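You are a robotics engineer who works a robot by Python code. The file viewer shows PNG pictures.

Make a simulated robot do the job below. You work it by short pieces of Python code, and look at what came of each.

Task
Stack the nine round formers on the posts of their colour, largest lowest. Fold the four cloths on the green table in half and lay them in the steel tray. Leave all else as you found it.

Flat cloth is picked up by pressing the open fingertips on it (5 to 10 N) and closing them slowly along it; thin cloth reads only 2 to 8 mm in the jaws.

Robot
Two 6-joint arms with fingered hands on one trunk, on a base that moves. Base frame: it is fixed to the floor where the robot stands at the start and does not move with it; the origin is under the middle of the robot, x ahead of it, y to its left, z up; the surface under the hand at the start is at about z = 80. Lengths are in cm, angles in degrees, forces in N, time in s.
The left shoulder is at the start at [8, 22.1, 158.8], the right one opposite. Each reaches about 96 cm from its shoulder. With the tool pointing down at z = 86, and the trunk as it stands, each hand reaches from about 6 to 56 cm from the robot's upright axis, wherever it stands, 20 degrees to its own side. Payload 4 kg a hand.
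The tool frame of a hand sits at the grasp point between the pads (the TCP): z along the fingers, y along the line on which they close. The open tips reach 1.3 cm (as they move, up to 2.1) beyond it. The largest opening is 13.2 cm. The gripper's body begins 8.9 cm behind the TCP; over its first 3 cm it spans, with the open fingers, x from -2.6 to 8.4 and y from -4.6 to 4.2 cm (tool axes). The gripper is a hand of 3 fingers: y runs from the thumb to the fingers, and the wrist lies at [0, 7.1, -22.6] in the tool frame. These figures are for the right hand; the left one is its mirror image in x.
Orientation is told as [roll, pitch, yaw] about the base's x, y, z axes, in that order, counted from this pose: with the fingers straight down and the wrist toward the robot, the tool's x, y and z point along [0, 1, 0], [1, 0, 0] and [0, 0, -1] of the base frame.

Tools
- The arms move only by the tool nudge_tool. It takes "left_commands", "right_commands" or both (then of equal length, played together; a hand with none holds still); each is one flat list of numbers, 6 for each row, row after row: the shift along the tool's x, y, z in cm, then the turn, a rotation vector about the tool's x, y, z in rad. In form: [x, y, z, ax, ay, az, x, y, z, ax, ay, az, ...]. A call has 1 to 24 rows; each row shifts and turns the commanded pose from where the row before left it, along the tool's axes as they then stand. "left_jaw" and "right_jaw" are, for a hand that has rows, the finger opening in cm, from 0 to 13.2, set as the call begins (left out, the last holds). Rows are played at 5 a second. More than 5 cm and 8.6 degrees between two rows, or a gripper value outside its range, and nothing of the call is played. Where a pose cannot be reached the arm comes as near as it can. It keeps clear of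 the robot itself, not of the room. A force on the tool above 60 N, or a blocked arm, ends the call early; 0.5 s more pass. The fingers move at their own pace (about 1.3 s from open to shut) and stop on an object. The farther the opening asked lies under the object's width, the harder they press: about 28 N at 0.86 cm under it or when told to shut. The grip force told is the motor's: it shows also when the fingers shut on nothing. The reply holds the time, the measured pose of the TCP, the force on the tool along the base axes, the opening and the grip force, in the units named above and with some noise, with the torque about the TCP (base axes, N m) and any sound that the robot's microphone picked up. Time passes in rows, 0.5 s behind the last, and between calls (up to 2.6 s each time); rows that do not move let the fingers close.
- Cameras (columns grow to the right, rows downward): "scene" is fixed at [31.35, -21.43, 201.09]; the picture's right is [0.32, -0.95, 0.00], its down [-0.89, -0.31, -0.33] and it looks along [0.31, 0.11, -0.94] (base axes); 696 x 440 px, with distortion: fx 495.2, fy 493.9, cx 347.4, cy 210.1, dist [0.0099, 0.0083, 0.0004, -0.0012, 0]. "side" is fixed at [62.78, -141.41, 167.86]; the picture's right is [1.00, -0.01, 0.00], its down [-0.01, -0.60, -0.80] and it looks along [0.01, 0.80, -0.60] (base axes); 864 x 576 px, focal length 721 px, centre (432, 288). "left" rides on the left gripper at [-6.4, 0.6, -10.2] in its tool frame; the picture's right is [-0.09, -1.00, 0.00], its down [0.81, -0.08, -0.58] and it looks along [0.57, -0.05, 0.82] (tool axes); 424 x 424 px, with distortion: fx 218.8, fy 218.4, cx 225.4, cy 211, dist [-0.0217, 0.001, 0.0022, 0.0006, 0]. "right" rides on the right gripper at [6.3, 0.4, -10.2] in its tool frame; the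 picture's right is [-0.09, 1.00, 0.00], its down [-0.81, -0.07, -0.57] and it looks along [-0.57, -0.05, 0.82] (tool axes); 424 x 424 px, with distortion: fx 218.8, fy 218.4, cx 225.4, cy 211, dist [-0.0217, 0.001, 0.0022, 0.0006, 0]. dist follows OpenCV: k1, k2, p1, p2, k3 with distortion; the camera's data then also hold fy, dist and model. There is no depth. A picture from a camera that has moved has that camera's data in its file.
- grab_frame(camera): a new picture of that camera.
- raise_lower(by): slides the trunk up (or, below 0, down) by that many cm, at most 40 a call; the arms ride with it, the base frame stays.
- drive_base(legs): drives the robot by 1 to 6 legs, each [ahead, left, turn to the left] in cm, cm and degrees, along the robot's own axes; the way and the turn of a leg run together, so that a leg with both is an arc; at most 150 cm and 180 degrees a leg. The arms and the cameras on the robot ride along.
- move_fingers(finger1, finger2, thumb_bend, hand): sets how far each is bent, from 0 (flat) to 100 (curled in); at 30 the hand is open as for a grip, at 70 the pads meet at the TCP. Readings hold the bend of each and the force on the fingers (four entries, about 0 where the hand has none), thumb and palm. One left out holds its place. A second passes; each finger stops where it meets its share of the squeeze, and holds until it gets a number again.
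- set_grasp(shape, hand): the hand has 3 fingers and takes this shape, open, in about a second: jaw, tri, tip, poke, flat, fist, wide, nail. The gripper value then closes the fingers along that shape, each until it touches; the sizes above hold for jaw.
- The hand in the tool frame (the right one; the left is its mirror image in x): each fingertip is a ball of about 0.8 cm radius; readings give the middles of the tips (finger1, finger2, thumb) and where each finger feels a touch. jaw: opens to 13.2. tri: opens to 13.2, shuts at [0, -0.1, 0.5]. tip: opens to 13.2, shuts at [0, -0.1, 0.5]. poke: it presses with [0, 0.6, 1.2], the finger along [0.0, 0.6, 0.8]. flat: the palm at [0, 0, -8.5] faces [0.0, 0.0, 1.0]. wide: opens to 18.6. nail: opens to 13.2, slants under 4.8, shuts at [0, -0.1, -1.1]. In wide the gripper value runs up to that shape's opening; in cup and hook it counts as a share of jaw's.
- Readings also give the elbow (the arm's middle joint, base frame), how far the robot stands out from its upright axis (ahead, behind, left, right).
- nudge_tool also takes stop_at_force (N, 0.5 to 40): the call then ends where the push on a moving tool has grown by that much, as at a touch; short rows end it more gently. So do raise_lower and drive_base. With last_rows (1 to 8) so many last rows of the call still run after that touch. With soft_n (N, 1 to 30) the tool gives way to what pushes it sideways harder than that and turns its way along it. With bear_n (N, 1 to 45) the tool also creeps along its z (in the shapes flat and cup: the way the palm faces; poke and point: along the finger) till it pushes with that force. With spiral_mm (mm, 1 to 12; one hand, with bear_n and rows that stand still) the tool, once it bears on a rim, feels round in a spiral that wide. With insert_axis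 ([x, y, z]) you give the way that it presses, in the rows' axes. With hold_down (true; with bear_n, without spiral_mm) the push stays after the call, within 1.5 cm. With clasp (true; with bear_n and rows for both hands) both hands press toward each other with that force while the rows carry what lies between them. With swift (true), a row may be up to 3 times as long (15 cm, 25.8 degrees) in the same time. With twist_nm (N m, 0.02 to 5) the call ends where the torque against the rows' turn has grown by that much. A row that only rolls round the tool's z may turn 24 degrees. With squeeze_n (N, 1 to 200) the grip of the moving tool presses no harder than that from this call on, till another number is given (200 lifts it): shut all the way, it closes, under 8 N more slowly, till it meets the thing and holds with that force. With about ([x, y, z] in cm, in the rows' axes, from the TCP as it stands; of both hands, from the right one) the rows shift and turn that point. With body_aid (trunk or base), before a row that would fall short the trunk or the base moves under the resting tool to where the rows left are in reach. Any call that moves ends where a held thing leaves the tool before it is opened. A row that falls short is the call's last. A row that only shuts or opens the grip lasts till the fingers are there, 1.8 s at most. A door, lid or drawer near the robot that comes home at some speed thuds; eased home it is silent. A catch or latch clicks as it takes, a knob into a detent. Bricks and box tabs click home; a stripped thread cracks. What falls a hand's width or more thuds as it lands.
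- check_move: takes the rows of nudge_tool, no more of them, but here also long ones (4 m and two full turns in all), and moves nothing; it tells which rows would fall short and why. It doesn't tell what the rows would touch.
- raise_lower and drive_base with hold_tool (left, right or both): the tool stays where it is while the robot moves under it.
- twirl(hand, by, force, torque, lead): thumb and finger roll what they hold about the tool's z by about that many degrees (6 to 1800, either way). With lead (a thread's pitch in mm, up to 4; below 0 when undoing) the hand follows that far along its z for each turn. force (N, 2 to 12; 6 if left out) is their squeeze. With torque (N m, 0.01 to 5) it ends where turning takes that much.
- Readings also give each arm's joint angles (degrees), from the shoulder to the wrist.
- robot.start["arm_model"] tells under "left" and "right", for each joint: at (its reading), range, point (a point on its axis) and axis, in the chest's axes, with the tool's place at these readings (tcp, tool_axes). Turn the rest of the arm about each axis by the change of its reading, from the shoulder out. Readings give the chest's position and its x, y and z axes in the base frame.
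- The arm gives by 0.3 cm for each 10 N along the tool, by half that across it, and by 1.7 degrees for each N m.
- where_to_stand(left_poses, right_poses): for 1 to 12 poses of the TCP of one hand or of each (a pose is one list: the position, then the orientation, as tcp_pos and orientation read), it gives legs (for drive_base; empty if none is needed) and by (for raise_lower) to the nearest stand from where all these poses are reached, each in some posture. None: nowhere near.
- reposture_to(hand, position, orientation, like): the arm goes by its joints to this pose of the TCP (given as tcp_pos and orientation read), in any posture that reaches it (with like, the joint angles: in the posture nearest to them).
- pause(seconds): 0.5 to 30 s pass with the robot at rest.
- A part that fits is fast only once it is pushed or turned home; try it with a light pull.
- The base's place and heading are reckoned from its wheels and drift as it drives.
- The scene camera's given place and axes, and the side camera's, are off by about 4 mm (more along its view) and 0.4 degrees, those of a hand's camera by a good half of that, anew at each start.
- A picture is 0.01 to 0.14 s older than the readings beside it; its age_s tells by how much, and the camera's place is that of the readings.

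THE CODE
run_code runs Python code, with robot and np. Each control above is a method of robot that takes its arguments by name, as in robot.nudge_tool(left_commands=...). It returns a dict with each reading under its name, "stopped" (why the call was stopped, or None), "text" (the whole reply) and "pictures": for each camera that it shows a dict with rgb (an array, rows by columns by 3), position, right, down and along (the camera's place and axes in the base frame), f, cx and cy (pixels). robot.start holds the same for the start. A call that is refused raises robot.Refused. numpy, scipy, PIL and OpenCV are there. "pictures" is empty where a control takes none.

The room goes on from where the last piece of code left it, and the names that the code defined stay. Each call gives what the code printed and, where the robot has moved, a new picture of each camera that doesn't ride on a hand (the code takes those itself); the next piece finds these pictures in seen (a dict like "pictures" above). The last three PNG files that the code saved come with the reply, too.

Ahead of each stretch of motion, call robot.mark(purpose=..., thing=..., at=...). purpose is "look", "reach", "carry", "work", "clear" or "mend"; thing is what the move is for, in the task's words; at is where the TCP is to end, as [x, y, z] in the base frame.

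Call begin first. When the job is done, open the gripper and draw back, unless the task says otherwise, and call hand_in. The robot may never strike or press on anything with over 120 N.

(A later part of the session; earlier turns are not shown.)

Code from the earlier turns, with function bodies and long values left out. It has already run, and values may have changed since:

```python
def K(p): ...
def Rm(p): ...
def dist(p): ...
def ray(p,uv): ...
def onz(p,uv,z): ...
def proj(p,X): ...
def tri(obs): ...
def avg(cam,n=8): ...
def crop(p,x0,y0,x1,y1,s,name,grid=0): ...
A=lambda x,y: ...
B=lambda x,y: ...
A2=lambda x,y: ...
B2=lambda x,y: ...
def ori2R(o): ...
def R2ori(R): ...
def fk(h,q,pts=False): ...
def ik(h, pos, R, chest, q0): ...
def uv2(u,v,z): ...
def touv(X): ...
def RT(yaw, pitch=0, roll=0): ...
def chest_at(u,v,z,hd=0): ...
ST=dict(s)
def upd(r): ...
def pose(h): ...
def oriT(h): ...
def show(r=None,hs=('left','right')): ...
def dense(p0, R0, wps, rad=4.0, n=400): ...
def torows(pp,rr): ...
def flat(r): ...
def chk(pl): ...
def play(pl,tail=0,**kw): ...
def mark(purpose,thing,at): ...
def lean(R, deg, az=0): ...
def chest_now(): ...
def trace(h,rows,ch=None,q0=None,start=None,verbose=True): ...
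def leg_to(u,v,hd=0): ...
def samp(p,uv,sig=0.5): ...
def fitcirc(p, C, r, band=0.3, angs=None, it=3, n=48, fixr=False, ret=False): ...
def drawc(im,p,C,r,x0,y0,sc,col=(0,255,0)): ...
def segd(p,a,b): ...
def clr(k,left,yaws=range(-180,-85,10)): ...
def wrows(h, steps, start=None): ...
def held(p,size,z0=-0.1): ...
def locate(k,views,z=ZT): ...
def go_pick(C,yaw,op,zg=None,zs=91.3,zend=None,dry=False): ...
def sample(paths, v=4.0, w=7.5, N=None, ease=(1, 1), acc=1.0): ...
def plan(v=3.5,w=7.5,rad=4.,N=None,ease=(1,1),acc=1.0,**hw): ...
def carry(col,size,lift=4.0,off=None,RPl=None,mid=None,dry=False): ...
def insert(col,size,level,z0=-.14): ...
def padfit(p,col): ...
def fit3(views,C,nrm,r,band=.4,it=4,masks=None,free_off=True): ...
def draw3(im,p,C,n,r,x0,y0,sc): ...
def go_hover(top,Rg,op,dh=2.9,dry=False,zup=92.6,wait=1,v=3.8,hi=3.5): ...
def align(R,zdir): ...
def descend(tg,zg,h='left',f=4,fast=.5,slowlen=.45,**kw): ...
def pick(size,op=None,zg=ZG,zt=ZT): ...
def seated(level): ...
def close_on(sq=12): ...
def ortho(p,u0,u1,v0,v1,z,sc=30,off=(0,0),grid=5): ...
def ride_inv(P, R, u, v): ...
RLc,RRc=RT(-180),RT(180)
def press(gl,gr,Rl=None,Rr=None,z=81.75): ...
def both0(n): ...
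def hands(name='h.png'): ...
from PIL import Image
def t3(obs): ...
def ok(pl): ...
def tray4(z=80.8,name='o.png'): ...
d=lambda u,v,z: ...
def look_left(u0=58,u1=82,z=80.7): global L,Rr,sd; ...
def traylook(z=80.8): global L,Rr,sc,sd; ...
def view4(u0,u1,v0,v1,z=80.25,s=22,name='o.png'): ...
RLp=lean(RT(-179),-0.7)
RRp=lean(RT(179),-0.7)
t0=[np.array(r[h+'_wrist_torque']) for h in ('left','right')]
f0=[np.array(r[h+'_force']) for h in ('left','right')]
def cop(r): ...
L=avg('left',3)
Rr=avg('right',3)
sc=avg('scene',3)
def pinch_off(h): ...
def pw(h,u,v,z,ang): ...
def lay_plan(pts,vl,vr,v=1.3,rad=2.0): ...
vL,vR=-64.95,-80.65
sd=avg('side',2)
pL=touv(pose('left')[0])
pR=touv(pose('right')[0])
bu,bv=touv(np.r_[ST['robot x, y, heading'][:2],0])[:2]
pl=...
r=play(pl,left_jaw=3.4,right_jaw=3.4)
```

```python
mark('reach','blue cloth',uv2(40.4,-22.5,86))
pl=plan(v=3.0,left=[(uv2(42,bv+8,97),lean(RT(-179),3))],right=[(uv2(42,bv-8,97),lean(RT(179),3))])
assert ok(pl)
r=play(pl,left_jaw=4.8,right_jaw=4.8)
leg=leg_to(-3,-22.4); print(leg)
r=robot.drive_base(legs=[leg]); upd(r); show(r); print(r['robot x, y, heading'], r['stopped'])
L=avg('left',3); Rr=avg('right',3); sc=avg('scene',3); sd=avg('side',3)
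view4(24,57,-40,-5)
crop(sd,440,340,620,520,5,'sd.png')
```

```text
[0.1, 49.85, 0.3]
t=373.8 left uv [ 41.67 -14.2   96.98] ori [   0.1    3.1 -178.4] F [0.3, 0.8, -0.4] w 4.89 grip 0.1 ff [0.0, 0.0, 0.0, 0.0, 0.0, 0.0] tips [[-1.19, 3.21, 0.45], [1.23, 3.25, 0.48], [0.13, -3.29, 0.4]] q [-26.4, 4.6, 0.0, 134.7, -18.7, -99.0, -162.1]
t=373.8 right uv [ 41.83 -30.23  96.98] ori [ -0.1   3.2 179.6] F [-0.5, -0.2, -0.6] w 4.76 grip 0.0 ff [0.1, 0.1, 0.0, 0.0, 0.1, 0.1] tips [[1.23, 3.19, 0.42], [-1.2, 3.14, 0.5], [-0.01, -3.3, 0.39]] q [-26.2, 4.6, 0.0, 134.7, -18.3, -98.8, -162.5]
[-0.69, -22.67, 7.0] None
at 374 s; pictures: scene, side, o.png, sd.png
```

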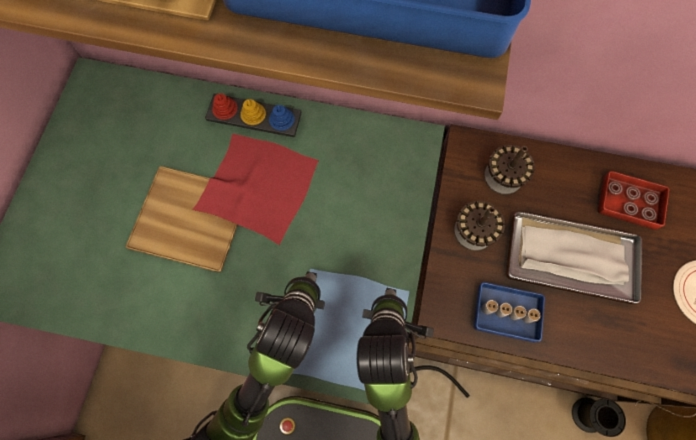

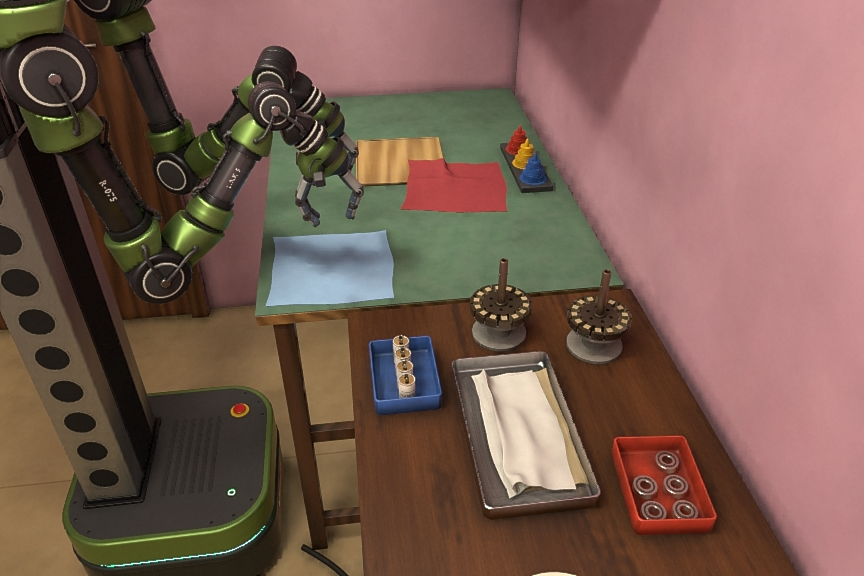

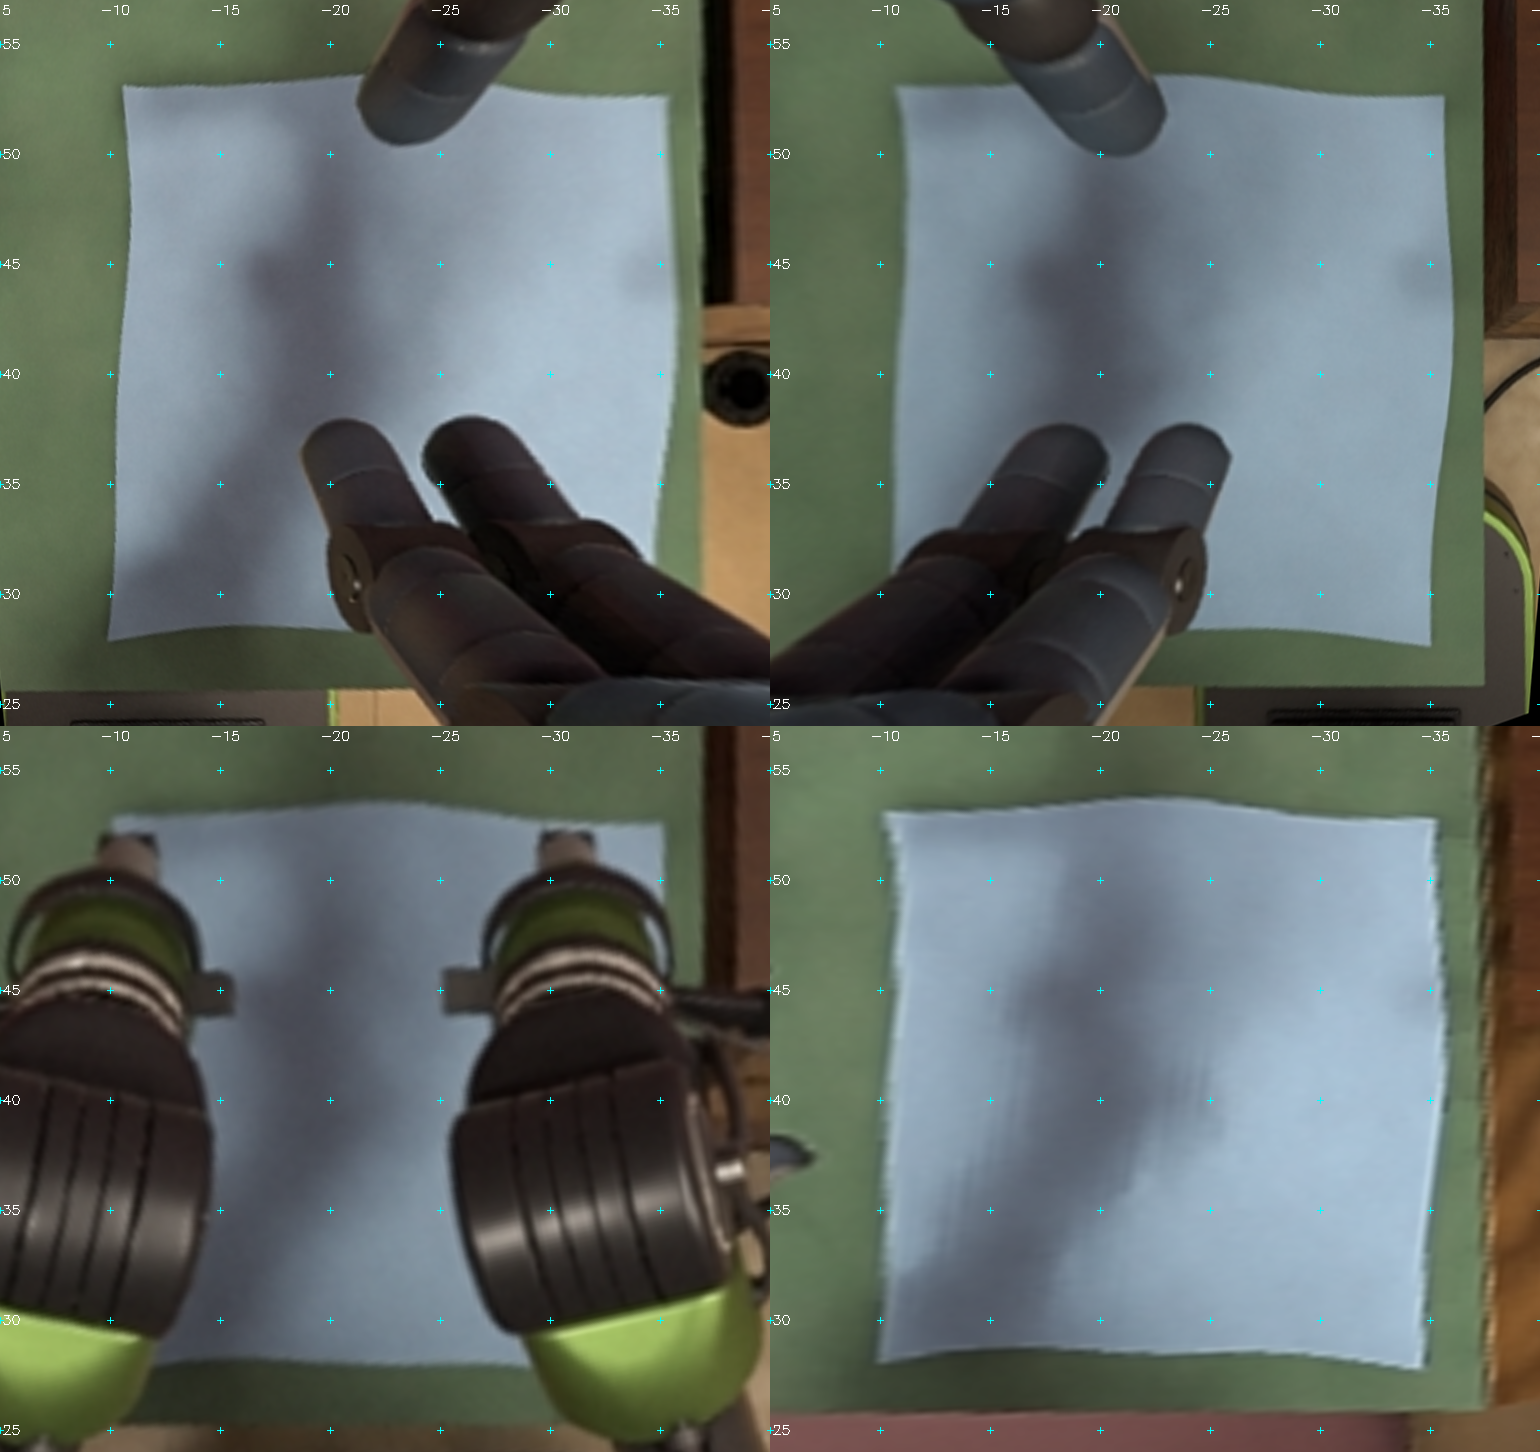

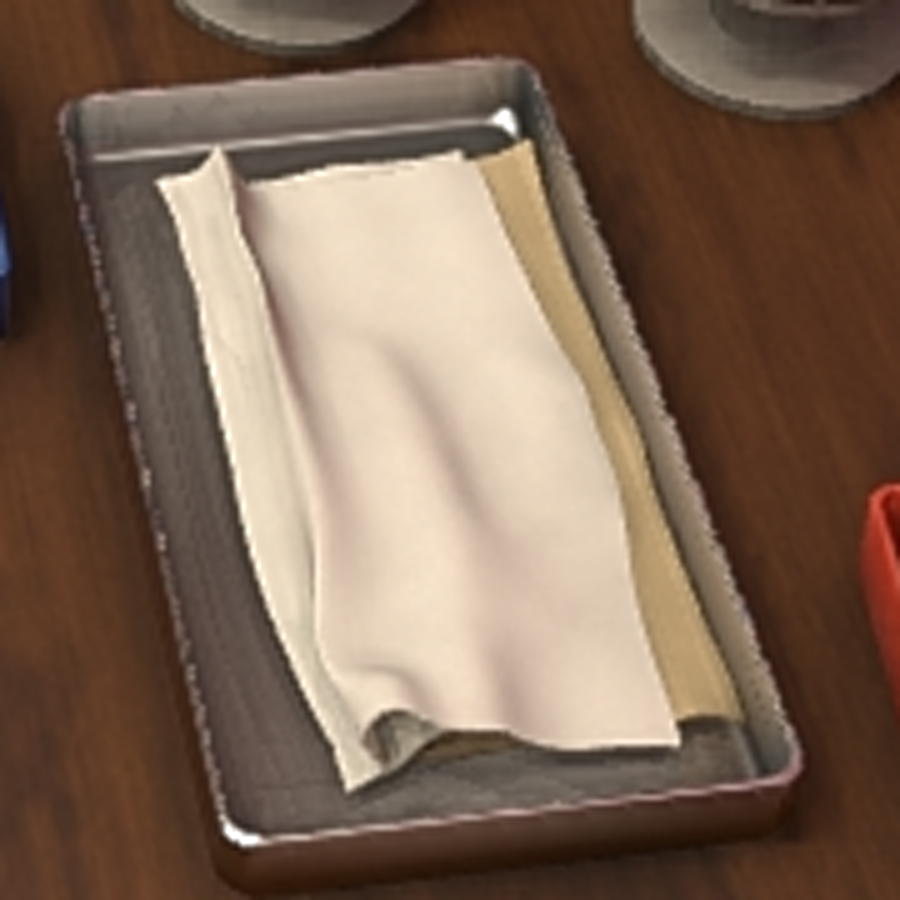

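```python
def pinch2(gl,gr,RLp,RRp,thing,via=None):
    global t0,f0
    mark('reach',thing,uv2((gl[0]+gr[0])/2,(gl[1]+gr[1])/2,81.5))
    pl=plan(v=2.6,rad=3,left=[(uv2(*gl,87),RLp),(uv2(*gl,82.6),RLp)],right=[(uv2(*gr,87),RRp),(uv2(*gr,82.6),RRp)])
    assert ok(pl)
    r=play(pl); t0=[np.array(r[h+'_wrist_torque']) for h in ('left','right')]; f0=[np.array(r[h+'_force']) for h in ('left','right')]
    pl=plan(N=2,left=[(uv2(*gl,81.55),RLp)],right=[(uv2(*gr,81.55),RRp)])
    r=play(pl,tail=4,bear_n=6); show(r); cop(r)
    return r
gl=(40.6,-15.0); gr=(40.2,-31.1)
r=pinch2(gl,gr,RLp,RRp,'blue cloth')
good=all(r[h+'_force'][2]>3.5 for h in ('left','right'))
if good:
    r=play(both0(13),left_jaw=0,right_jaw=0,bear_n=6,squeeze_n=20); show(r)
L=avg('left',2); Rr=avg('right',2); sc=avg('scene',3); sd=avg('side',3)
view4(24,57,-40,-5); hp=hands('h.png')
```

```text
t=377.4 left uv [ 40.6  -15.06  81.47] ori [   0.    -0.4 -179. ] F [0.0, 2.0, 7.3] w 4.76 grip 0.0 ff [0.1, 0.1, 0.0, 0.0, 0.8, 0.0] tips [[-1.19, 3.21, 0.45], [1.23, 3.25, 0.48], [0.13, -3.29, 0.4]] q [-27.1, -6.5, 0.0, 118.0, -17.8, -76.0, -153.4]
t=377.4 right uv [ 40.2  -31.08  81.49] ori [ -0.2  -0.4 179.1] F [0.1, -1.0, 6.3] w 4.84 grip 0.0 ff [0.0, 0.1, 0.0, 0.1, 0.1, 0.0] tips [[1.23, 3.19, 0.42], [-1.2, 3.14, 0.5], [-0.01, -3.3, 0.39]] q [-25.0, -8.3, 0.0, 119.7, -16.8, -75.4, -154.7]
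left dF [-0.3  1.5  7.3] dT(uv) [-0.   -0.04 -0.02] cop u 0.5 cop v -0.1
right dF [ 0.2 -0.4  5.6] dT(uv) [-0.06 -0.16 -0.01] cop u 2.9 cop v -1.1
t=380.6 left uv [ 40.56 -15.12  81.64] ori [   0.1   -0.7 -179. ] F [-1.4, -0.9, 6.5] w 0.0 grip 20.0 ff [0.1, 0.0, 0.1, 0.0, 0.0, 0.1] tips [[-1.22, 1.11, 0.57], [1.22, 0.95, 0.57], [0.01, -0.61, 0.41]] q [-27.1, -6.4, 0.0, 118.2, -17.6, -76.4, -153.5]
t=380.6 right uv [ 40.16 -31.08  81.25] ori [ -0.3  -0.8 179.1] F [-2.0, 1.4, 1.2] w 1.25 grip 19.9 ff [0.0, 0.1, 0.1, 0.0, 0.0, 0.0] tips [[1.21, 0.22, 0.06], [-1.19, -0.2, 0.18], [-0.04, -1.47, 0.01]] q [-24.9, -8.2, 0.0, 119.3, -16.5, -75.5, -154.8]
at 381 s; pictures: scene, side, o.png, h.png
```

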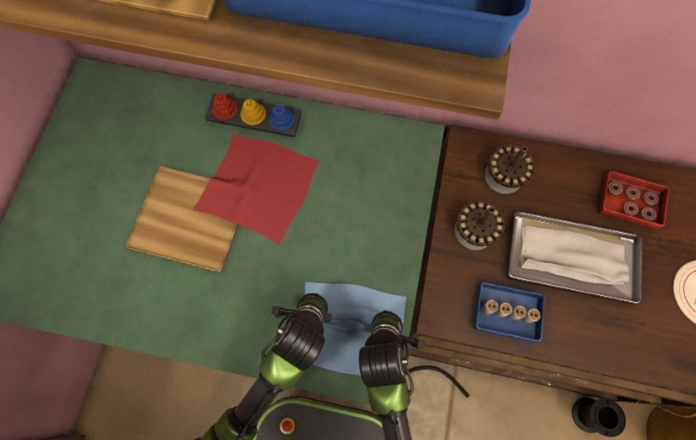

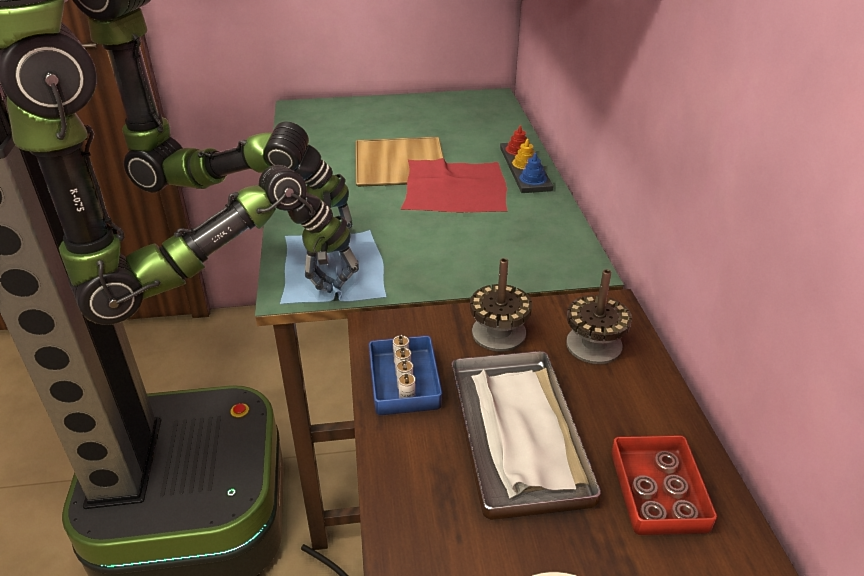

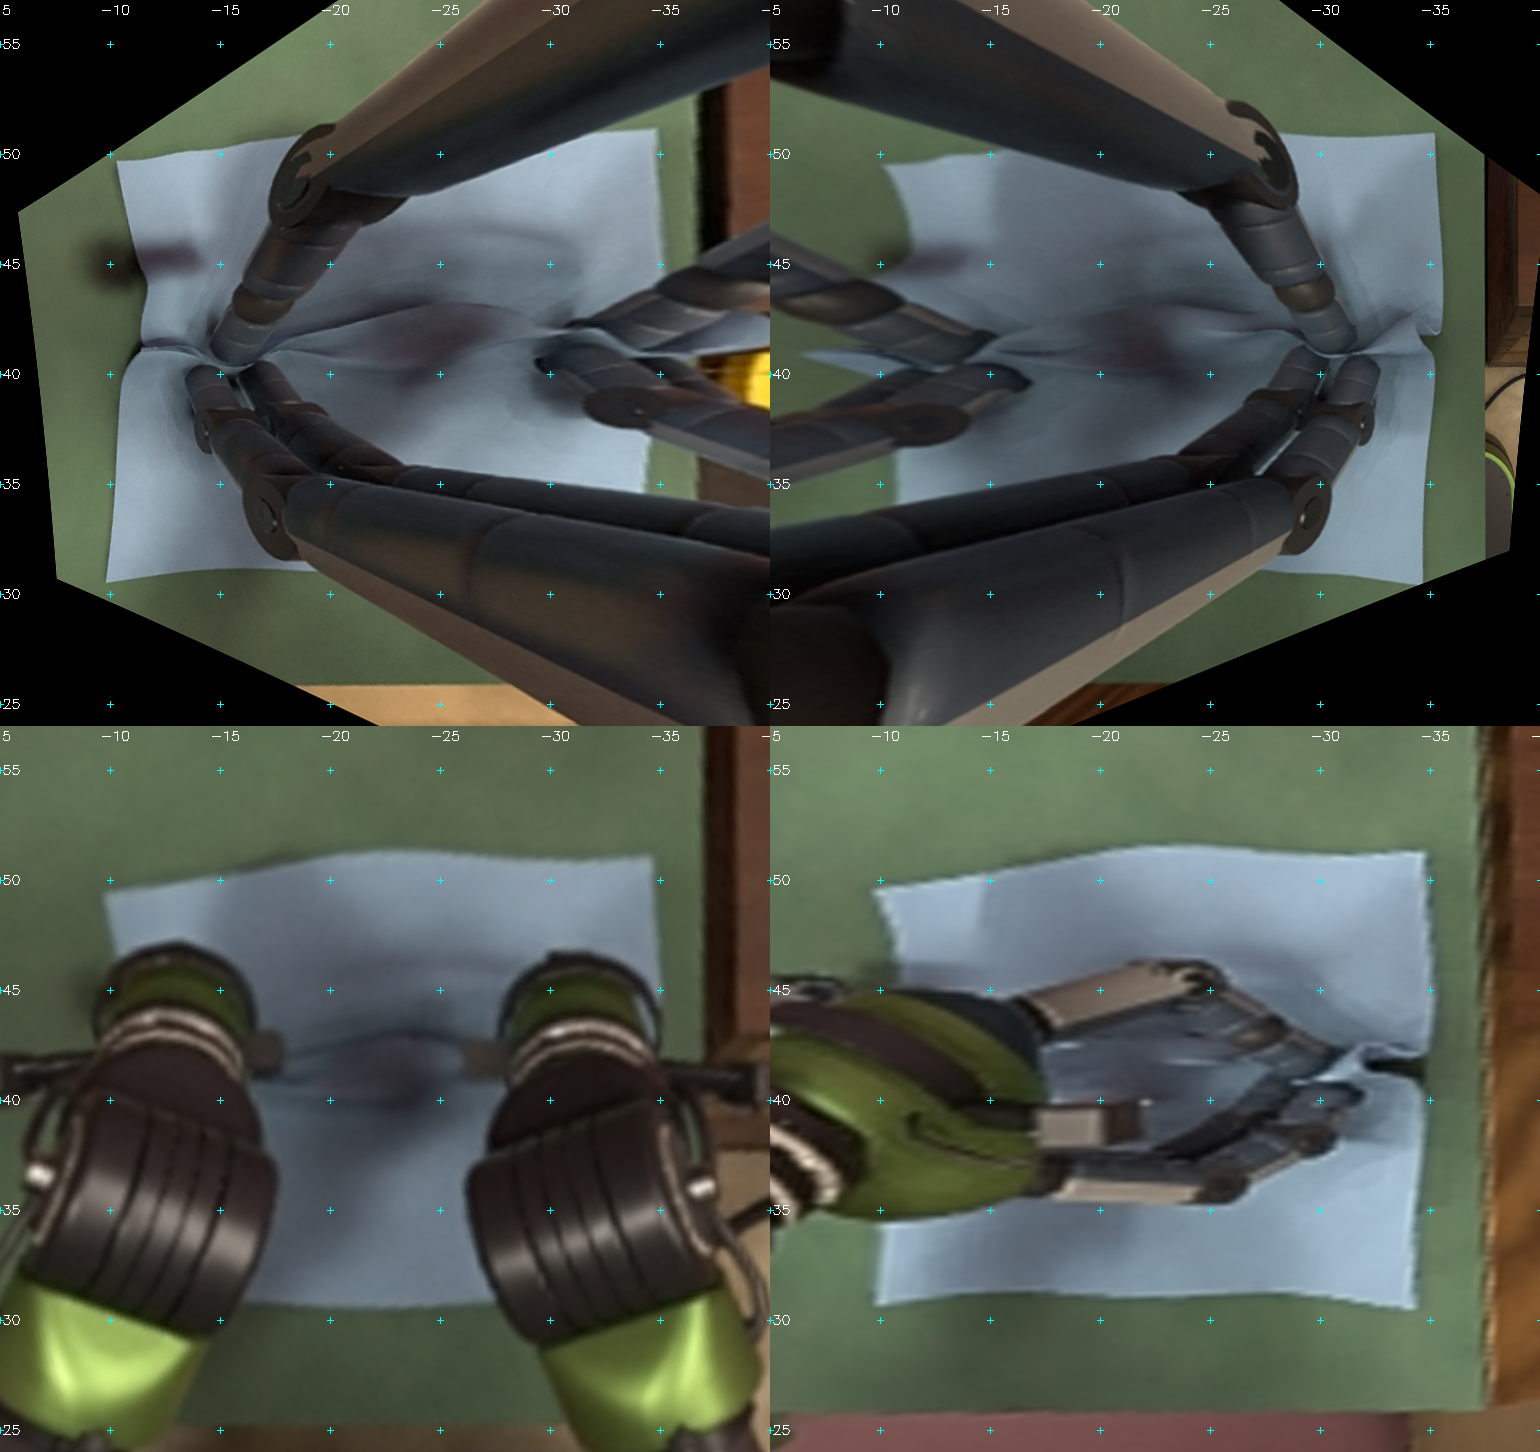

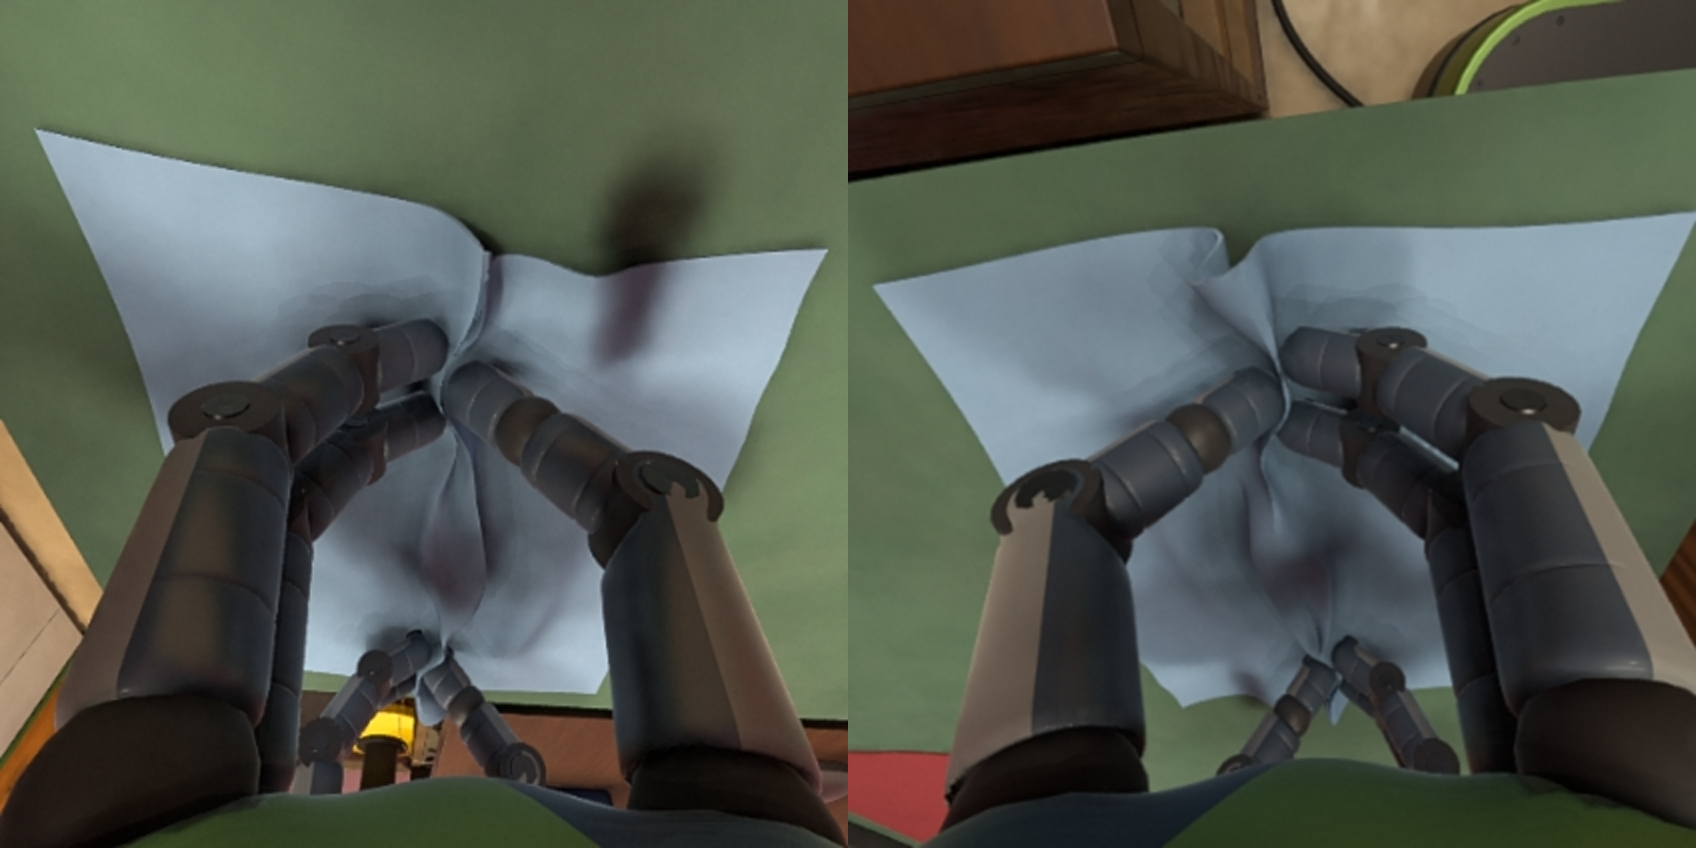

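```python
show(None)
mark('carry','blue cloth',uv2(57,-23,105))
pl=lay_plan([(41,93,6),(57,104.5,22)],-15.2,-30.95,v=2.6,rad=5)
print(len(pl['left'])); assert ok(pl)
r=play(pl); show(r)
sd=avg('side',4); crop(sd,350,130,490,290,6,'sd.png',grid=20)
hp=hands('h.png')
```

```text
t=380.6 left uv [ 40.56 -15.12  81.64] ori [   0.1   -0.7 -179. ] F [-1.4, -0.9, 6.5] w 0.0 grip 20.0 ff [0.1, 0.0, 0.1, 0.0, 0.0, 0.1] tips [[-1.22, 1.11, 0.57], [1.22, 0.95, 0.57], [0.01, -0.61, 0.41]] q [-27.1, -6.4, 0.0, 118.2, -17.6, -76.4, -153.5]
t=380.6 right uv [ 40.16 -31.08  81.25] ori [ -0.3  -0.8 179.1] F [-2.0, 1.4, 1.2] w 1.25 grip 19.9 ff [0.0, 0.1, 0.1, 0.0, 0.0, 0.0] tips [[1.21, 0.22, 0.06], [-1.19, -0.2, 0.18], [-0.04, -1.47, 0.01]] q [-24.9, -8.2, 0.0, 119.3, -16.5, -75.5, -154.8]
15
t=384.4 left uv [ 57.04 -15.26 104.69] ori [  0.   22.2 180. ] F [0.9, -1.6, -0.7] w 0.0 grip 20.1 ff [0.0, 0.0, 0.1, 0.0, 0.0, 0.0] tips [[-1.23, 0.85, 0.54], [1.22, 0.95, 0.57], [-0.03, -0.51, 0.31]] q [-22.1, 19.0, 0.0, 122.5, -19.4, -81.4, -166.5]
t=384.4 right uv [ 56.35 -30.82 104.21] ori [  0.3  21.9 180. ] F [-0.4, 0.5, -0.2] w 0.6 grip 20.0 ff [0.1, 0.1, 0.0, 0.1, 0.0, 0.0] tips [[1.26, 0.1, 0.21], [-1.29, -0.16, 0.4], [0.07, -1.32, 0.13]] q [-20.5, 17.3, 0.0, 124.4, -18.7, -81.9, -167.3]
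at 386 s; pictures: scene, side, sd.png, h.png
```

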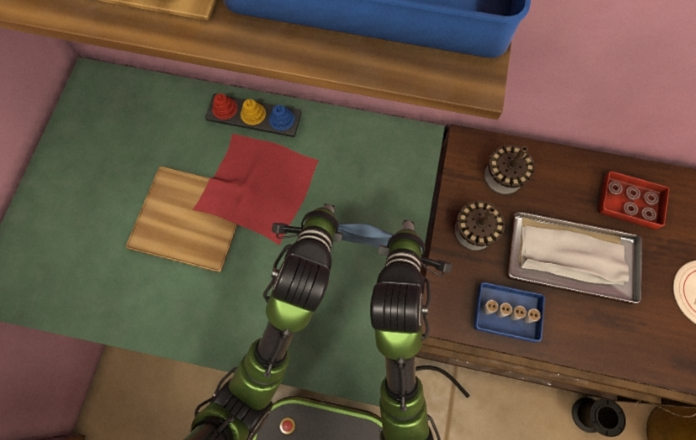

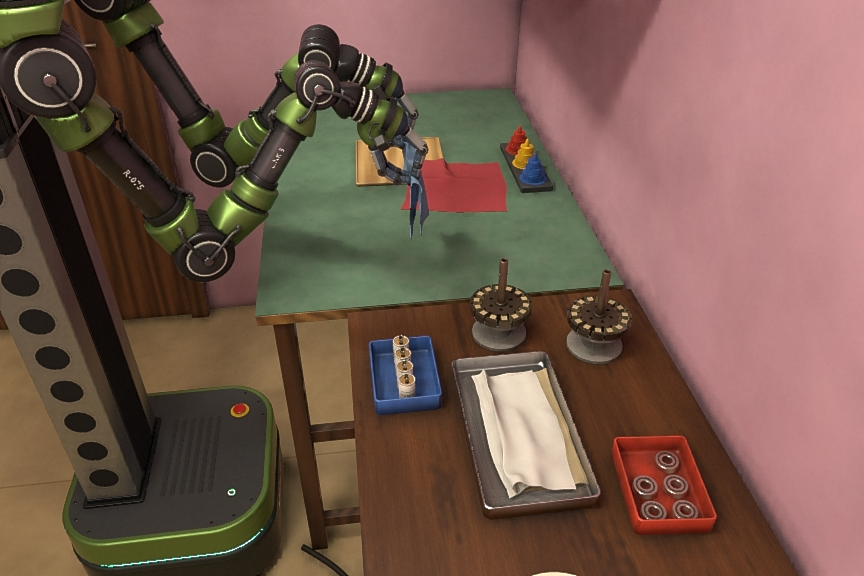

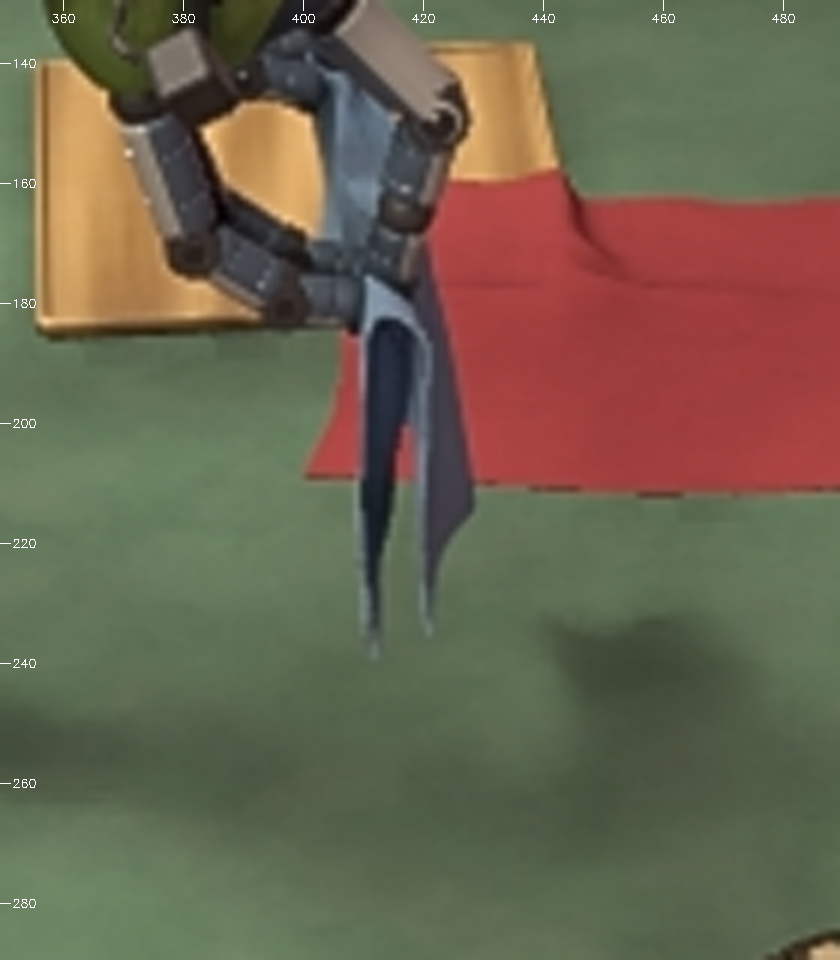

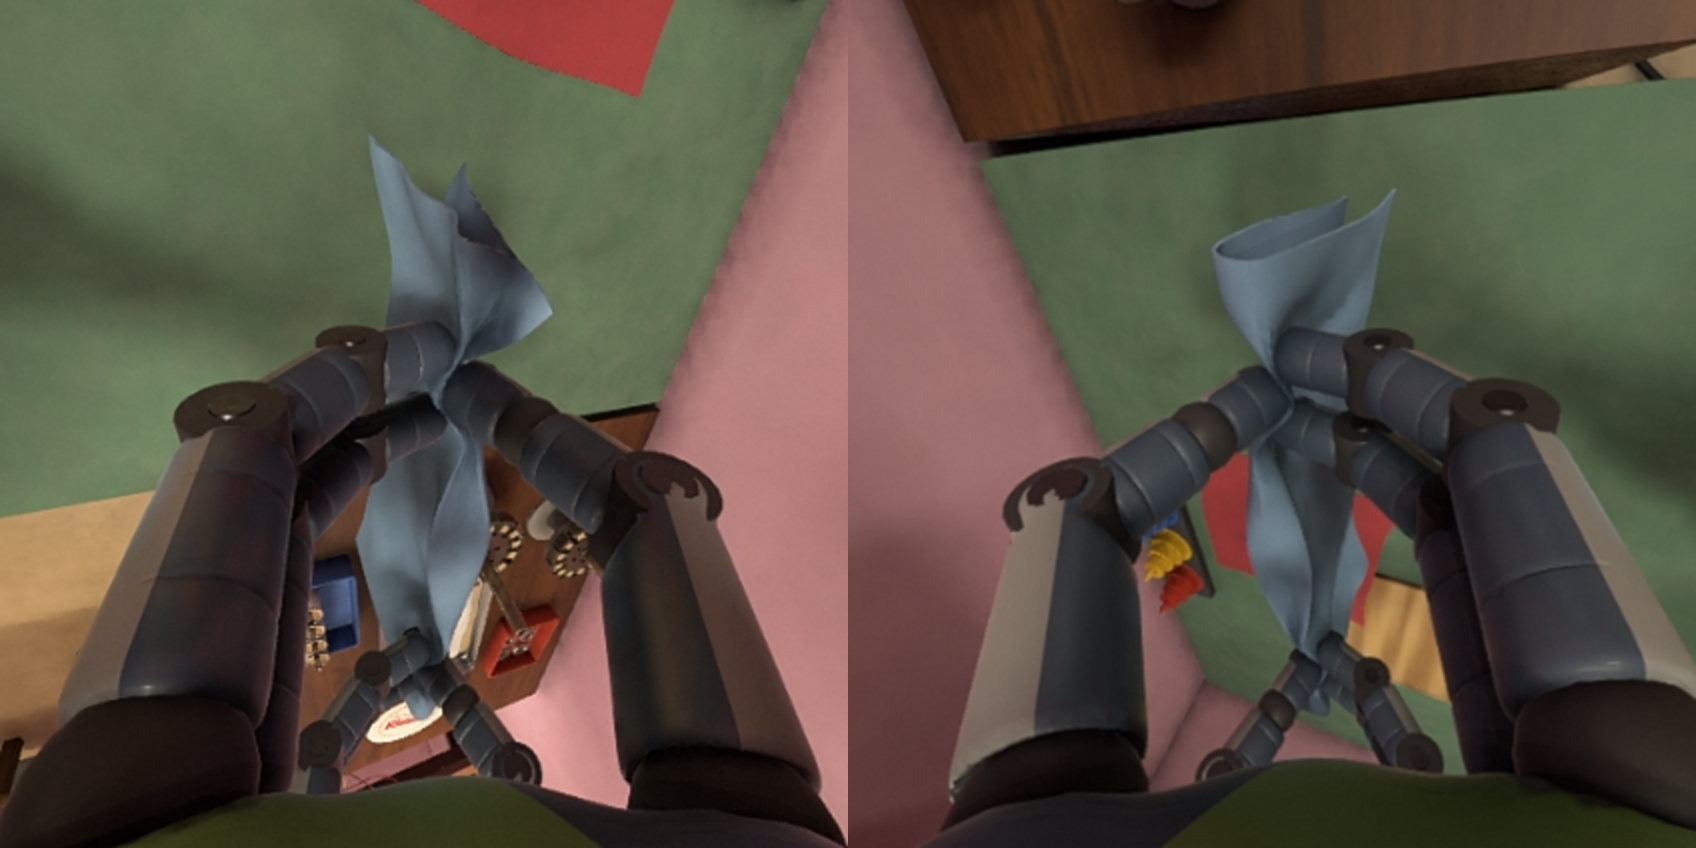

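```python
mark('carry','blue cloth',uv2(57,-72.7,105))
leg=leg_to(-3,-72.2); print(leg)
r=robot.drive_base(legs=[leg]); upd(r); show(r); print(r['robot x, y, heading'], r['stopped'])
L=avg('left',3); Rr=avg('right',3); sd=avg('side',4); sc=avg('scene',3)
a=ortho(L,54,84,-92,-52,83.5,sc=20); b=ortho(Rr,54,84,-92,-52,83.5,sc=20)
Image.fromarray(np.hstack([a,b]).astype(np.uint8)).save('o.png')
crop(sd,400,290,560,470,5,'sd.png',grid=20); hp=hands('h.png')
```

```text
[0.2, -49.78, -0.3]
t=389.0 left uv [ 57.48 -64.65 104.69] ori [ -0.1  22.1 179.9] F [0.8, -1.5, -0.6] w 0.0 grip 20.2 ff [0.0, 0.0, 0.0, 0.0, 0.0, 0.0] tips [[-1.23, 0.85, 0.54], [1.22, 0.95, 0.57], [-0.03, -0.51, 0.31]] q [-22.1, 19.2, 0.0, 122.4, -19.5, -81.7, -166.7]
t=389.0 right uv [ 56.78 -80.27 104.23] ori [  0.3  21.9 180. ] F [-0.9, 1.2, -0.3] w 0.57 grip 20.2 ff [0.0, 0.1, 0.0, 0.0, 0.0, 0.0] tips [[1.26, 0.1, 0.21], [-1.29, -0.16, 0.4], [0.07, -1.32, 0.13]] q [-20.5, 17.3, 0.0, 124.4, -18.7, -81.9, -167.3]
[5.72, -71.97, 7.0] None
at 394 s; pictures: scene, side, o.png, sd.png, h.png
```

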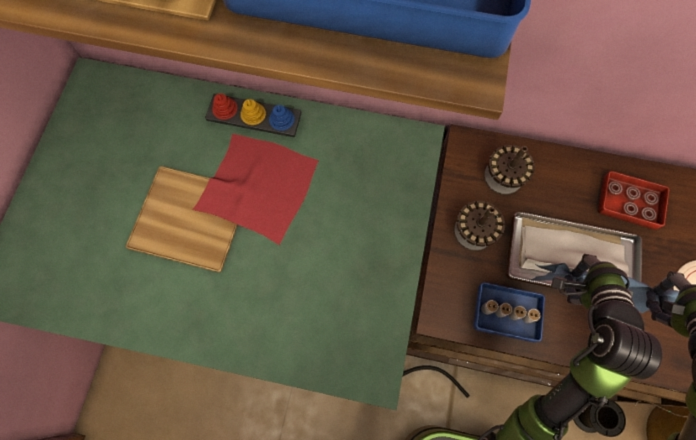

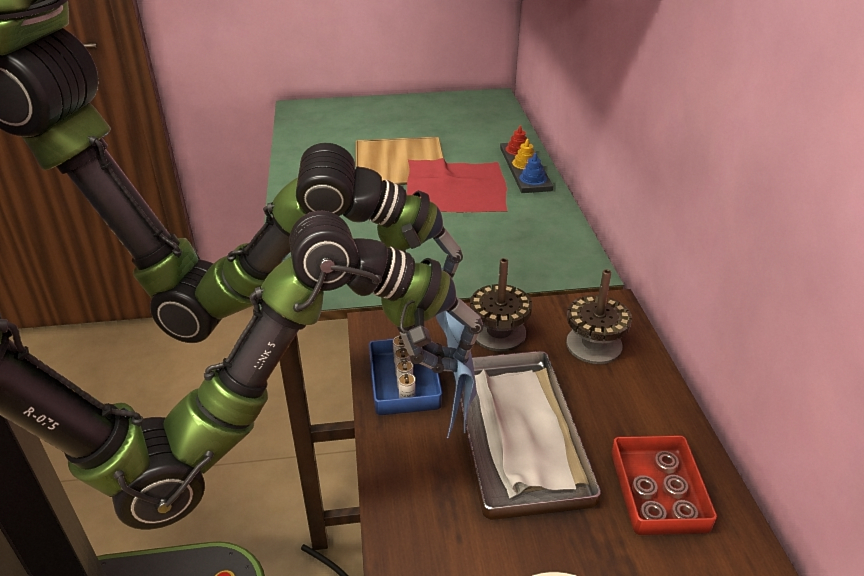

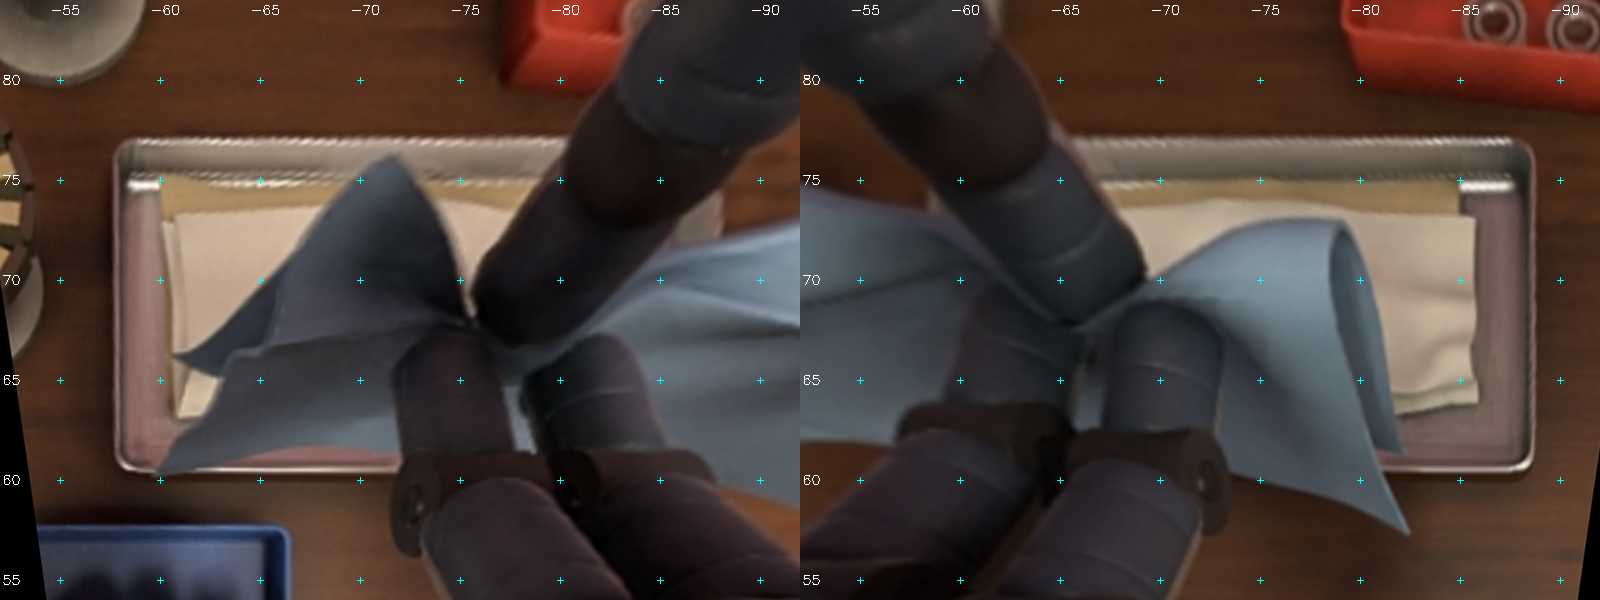

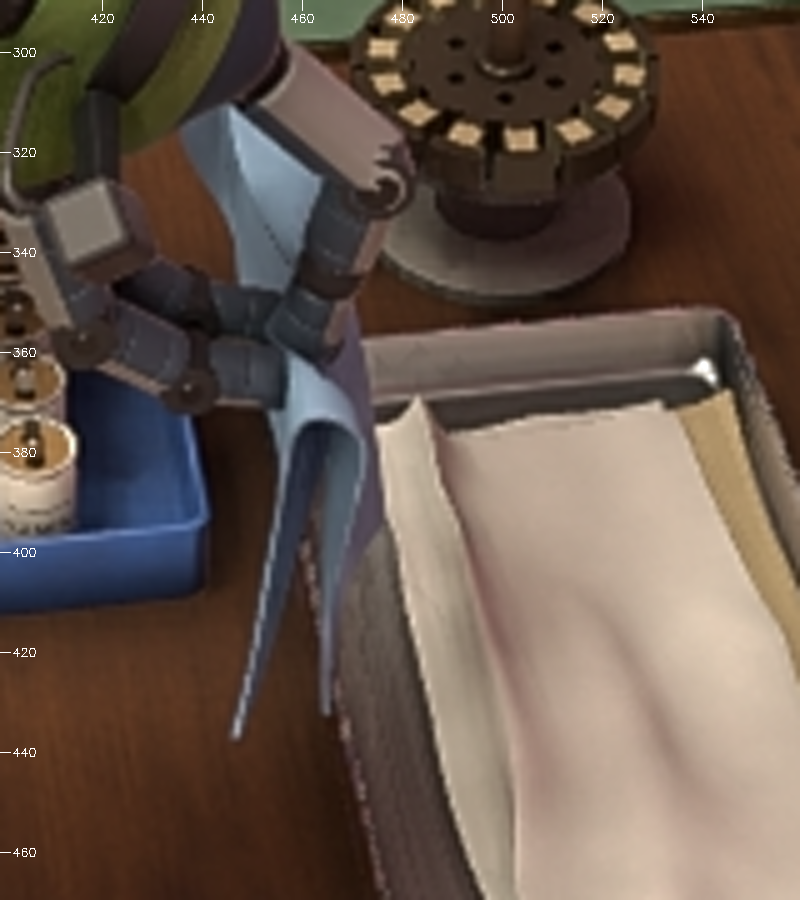

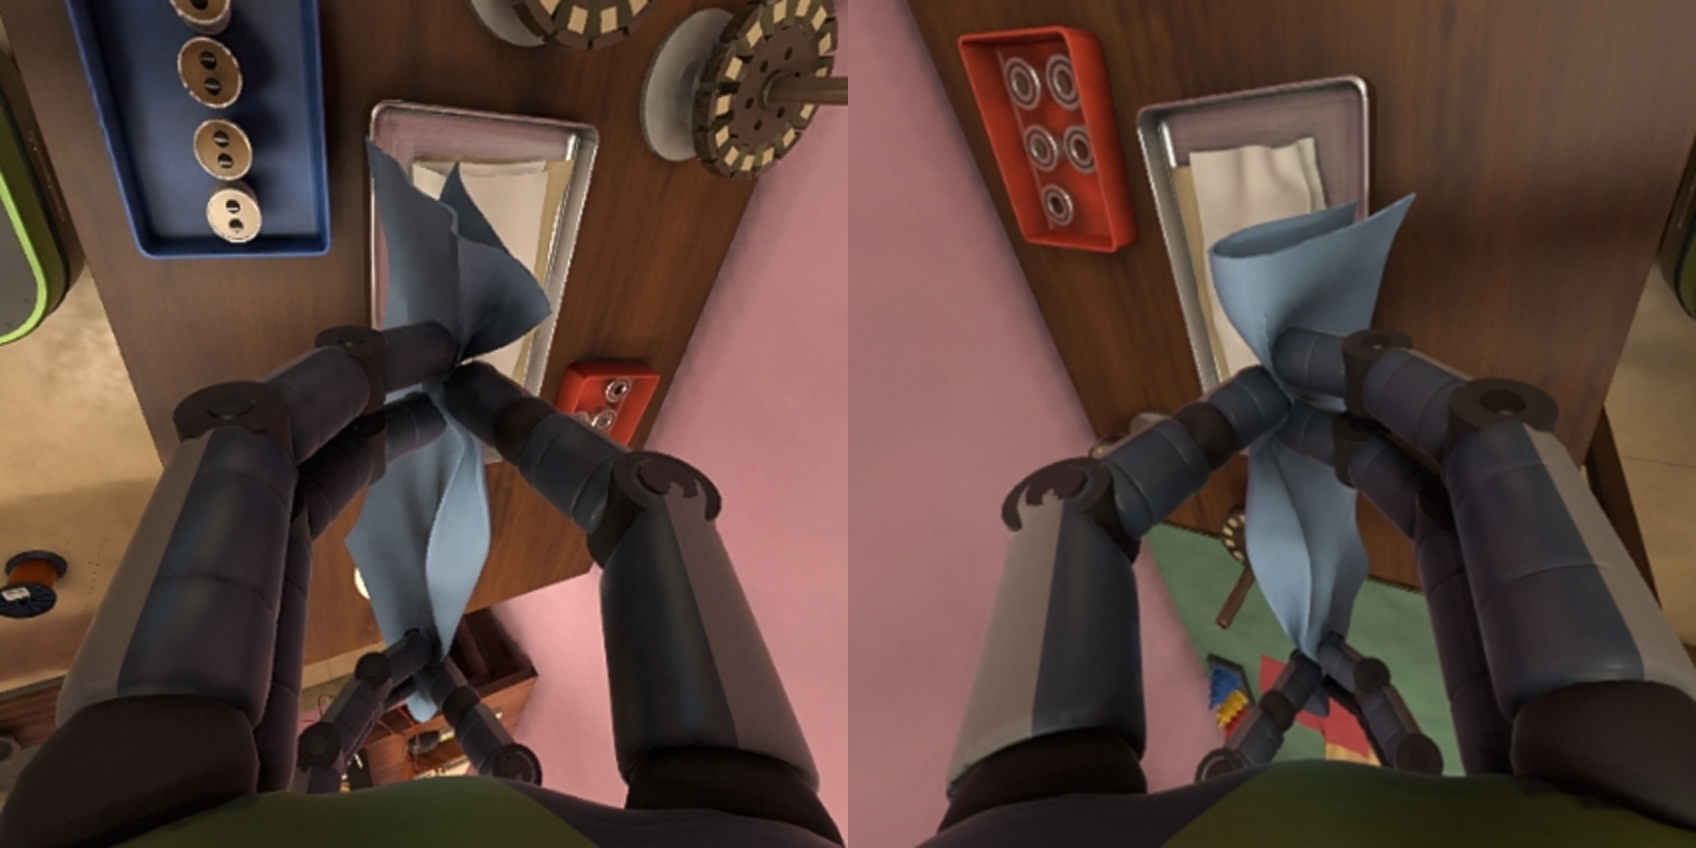

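```python
print('NR',t3([(sd,(446.7,437.5)),(Rr,(283,96))]))
print('FR',t3([(sd,(465,432.5)),(Rr,(254.5,100.5))]))
for h in ('left','right'):
    p,R=pose(h); print(h,np.round(touv(p+R@pinch_off(h)),2))
for nm,px in [('NL',(183.5,68)),('FL',(229,82))]:
    for z in (93,94):
        X=np.array(onz(L,px,z)).ravel()
        if len(X)==2: X=np.r_[X,z]
        print(nm,z,np.round(touv(X),1))
```

```text
NR (array([ 56. , -84. ,  93.8]), [array([-1. ,  0.3]), array([-1.8,  0.2])])
FR (array([ 58.4, -83.7,  94.1]), [array([-1.8,  0.8]), array([-3.1,  0.8])])
left [ 57.46 -64.65 104.22]
right [ 57.49 -80.27 104.28]
NL 93 [ 58.  -59.3  93. ]
NL 94 [ 57.8 -59.2  94. ]
FL 93 [ 62.2 -60.   93. ]
FL 94 [ 61.8 -60.   94. ]
at 394 s; pictures: none, as the robot has not moved
```

```python
vL,vR=-65.8,-81.4
mark('carry','blue cloth',uv2(65.5,-73.6,85.5))
pl=lay_plan([(72,101,25),(78.6,97,28),(78.6,93.2,28)],vL,vR,v=2.4,rad=3)
print(len(pl['left'])); assert ok(pl); r=play(pl); show(r)
sd=avg('side',2); crop(sd,480,320,680,520,4,'sd0.png',grid=20)
pl=lay_plan([(70.3,90.0,25),(68.4,88.6,24),(65.4,85.4,22)],vL,vR,v=1.2)
print(len(pl['left'])); assert ok(pl); r=play(pl); show(r)
traylook(81.6)
```

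```text
14
t=396.9 left uv [ 78.55 -65.96  93.69] ori [ -0.1  28.2 179.9] F [1.4, -1.7, 0.1] w 0.0 grip 20.3 ff [0.1, 0.0, 0.0, 0.0, 0.0, 0.0] tips [[-1.23, 0.85, 0.54], [1.22, 0.95, 0.57], [-0.03, -0.51, 0.31]] q [-16.1, 35.3, 0.0, 71.3, -22.7, -41.2, -156.7]
t=396.9 right uv [ 77.96 -81.56  93.1 ] ori [  0.1  28.  180. ] F [-1.5, 1.6, -0.5] w 0.57 grip 19.9 ff [0.0, 0.0, 0.0, 0.0, 0.0, 0.0] tips [[1.26, 0.1, 0.21], [-1.29, -0.16, 0.4], [0.07, -1.32, 0.13]] q [-12.5, 32.4, 0.0, 75.3, -18.1, -41.5, -161.5]
15
t=401.7 left uv [ 65.39 -65.82  85.91] ori [  0.1  21.9 179.9] F [1.1, -1.1, -0.6] w 0.0 grip 19.9 ff [0.0, 0.0, 0.0, 0.0, 0.0, 0.0] tips [[-1.23, 0.85, 0.54], [1.22, 0.95, 0.57], [-0.03, -0.51, 0.31]] q [-19.5, 16.2, 0.0, 91.0, -22.4, -48.8, -155.5]
t=401.7 right uv [ 64.68 -81.38  85.29] ori [  -0.3   22.  -179.9] F [-0.7, 0.1, 0.2] w 0.55 grip 19.8 ff [0.0, 0.1, 0.0, 0.1, 0.0, 0.0] tips [[1.26, 0.1, 0.21], [-1.29, -0.16, 0.4], [0.07, -1.32, 0.13]] q [-15.6, 13.1, 0.0, 94.2, -18.6, -47.5, -159.5]
at 402 s; pictures: scene, side, sd0.png, o.png, sd.png
```

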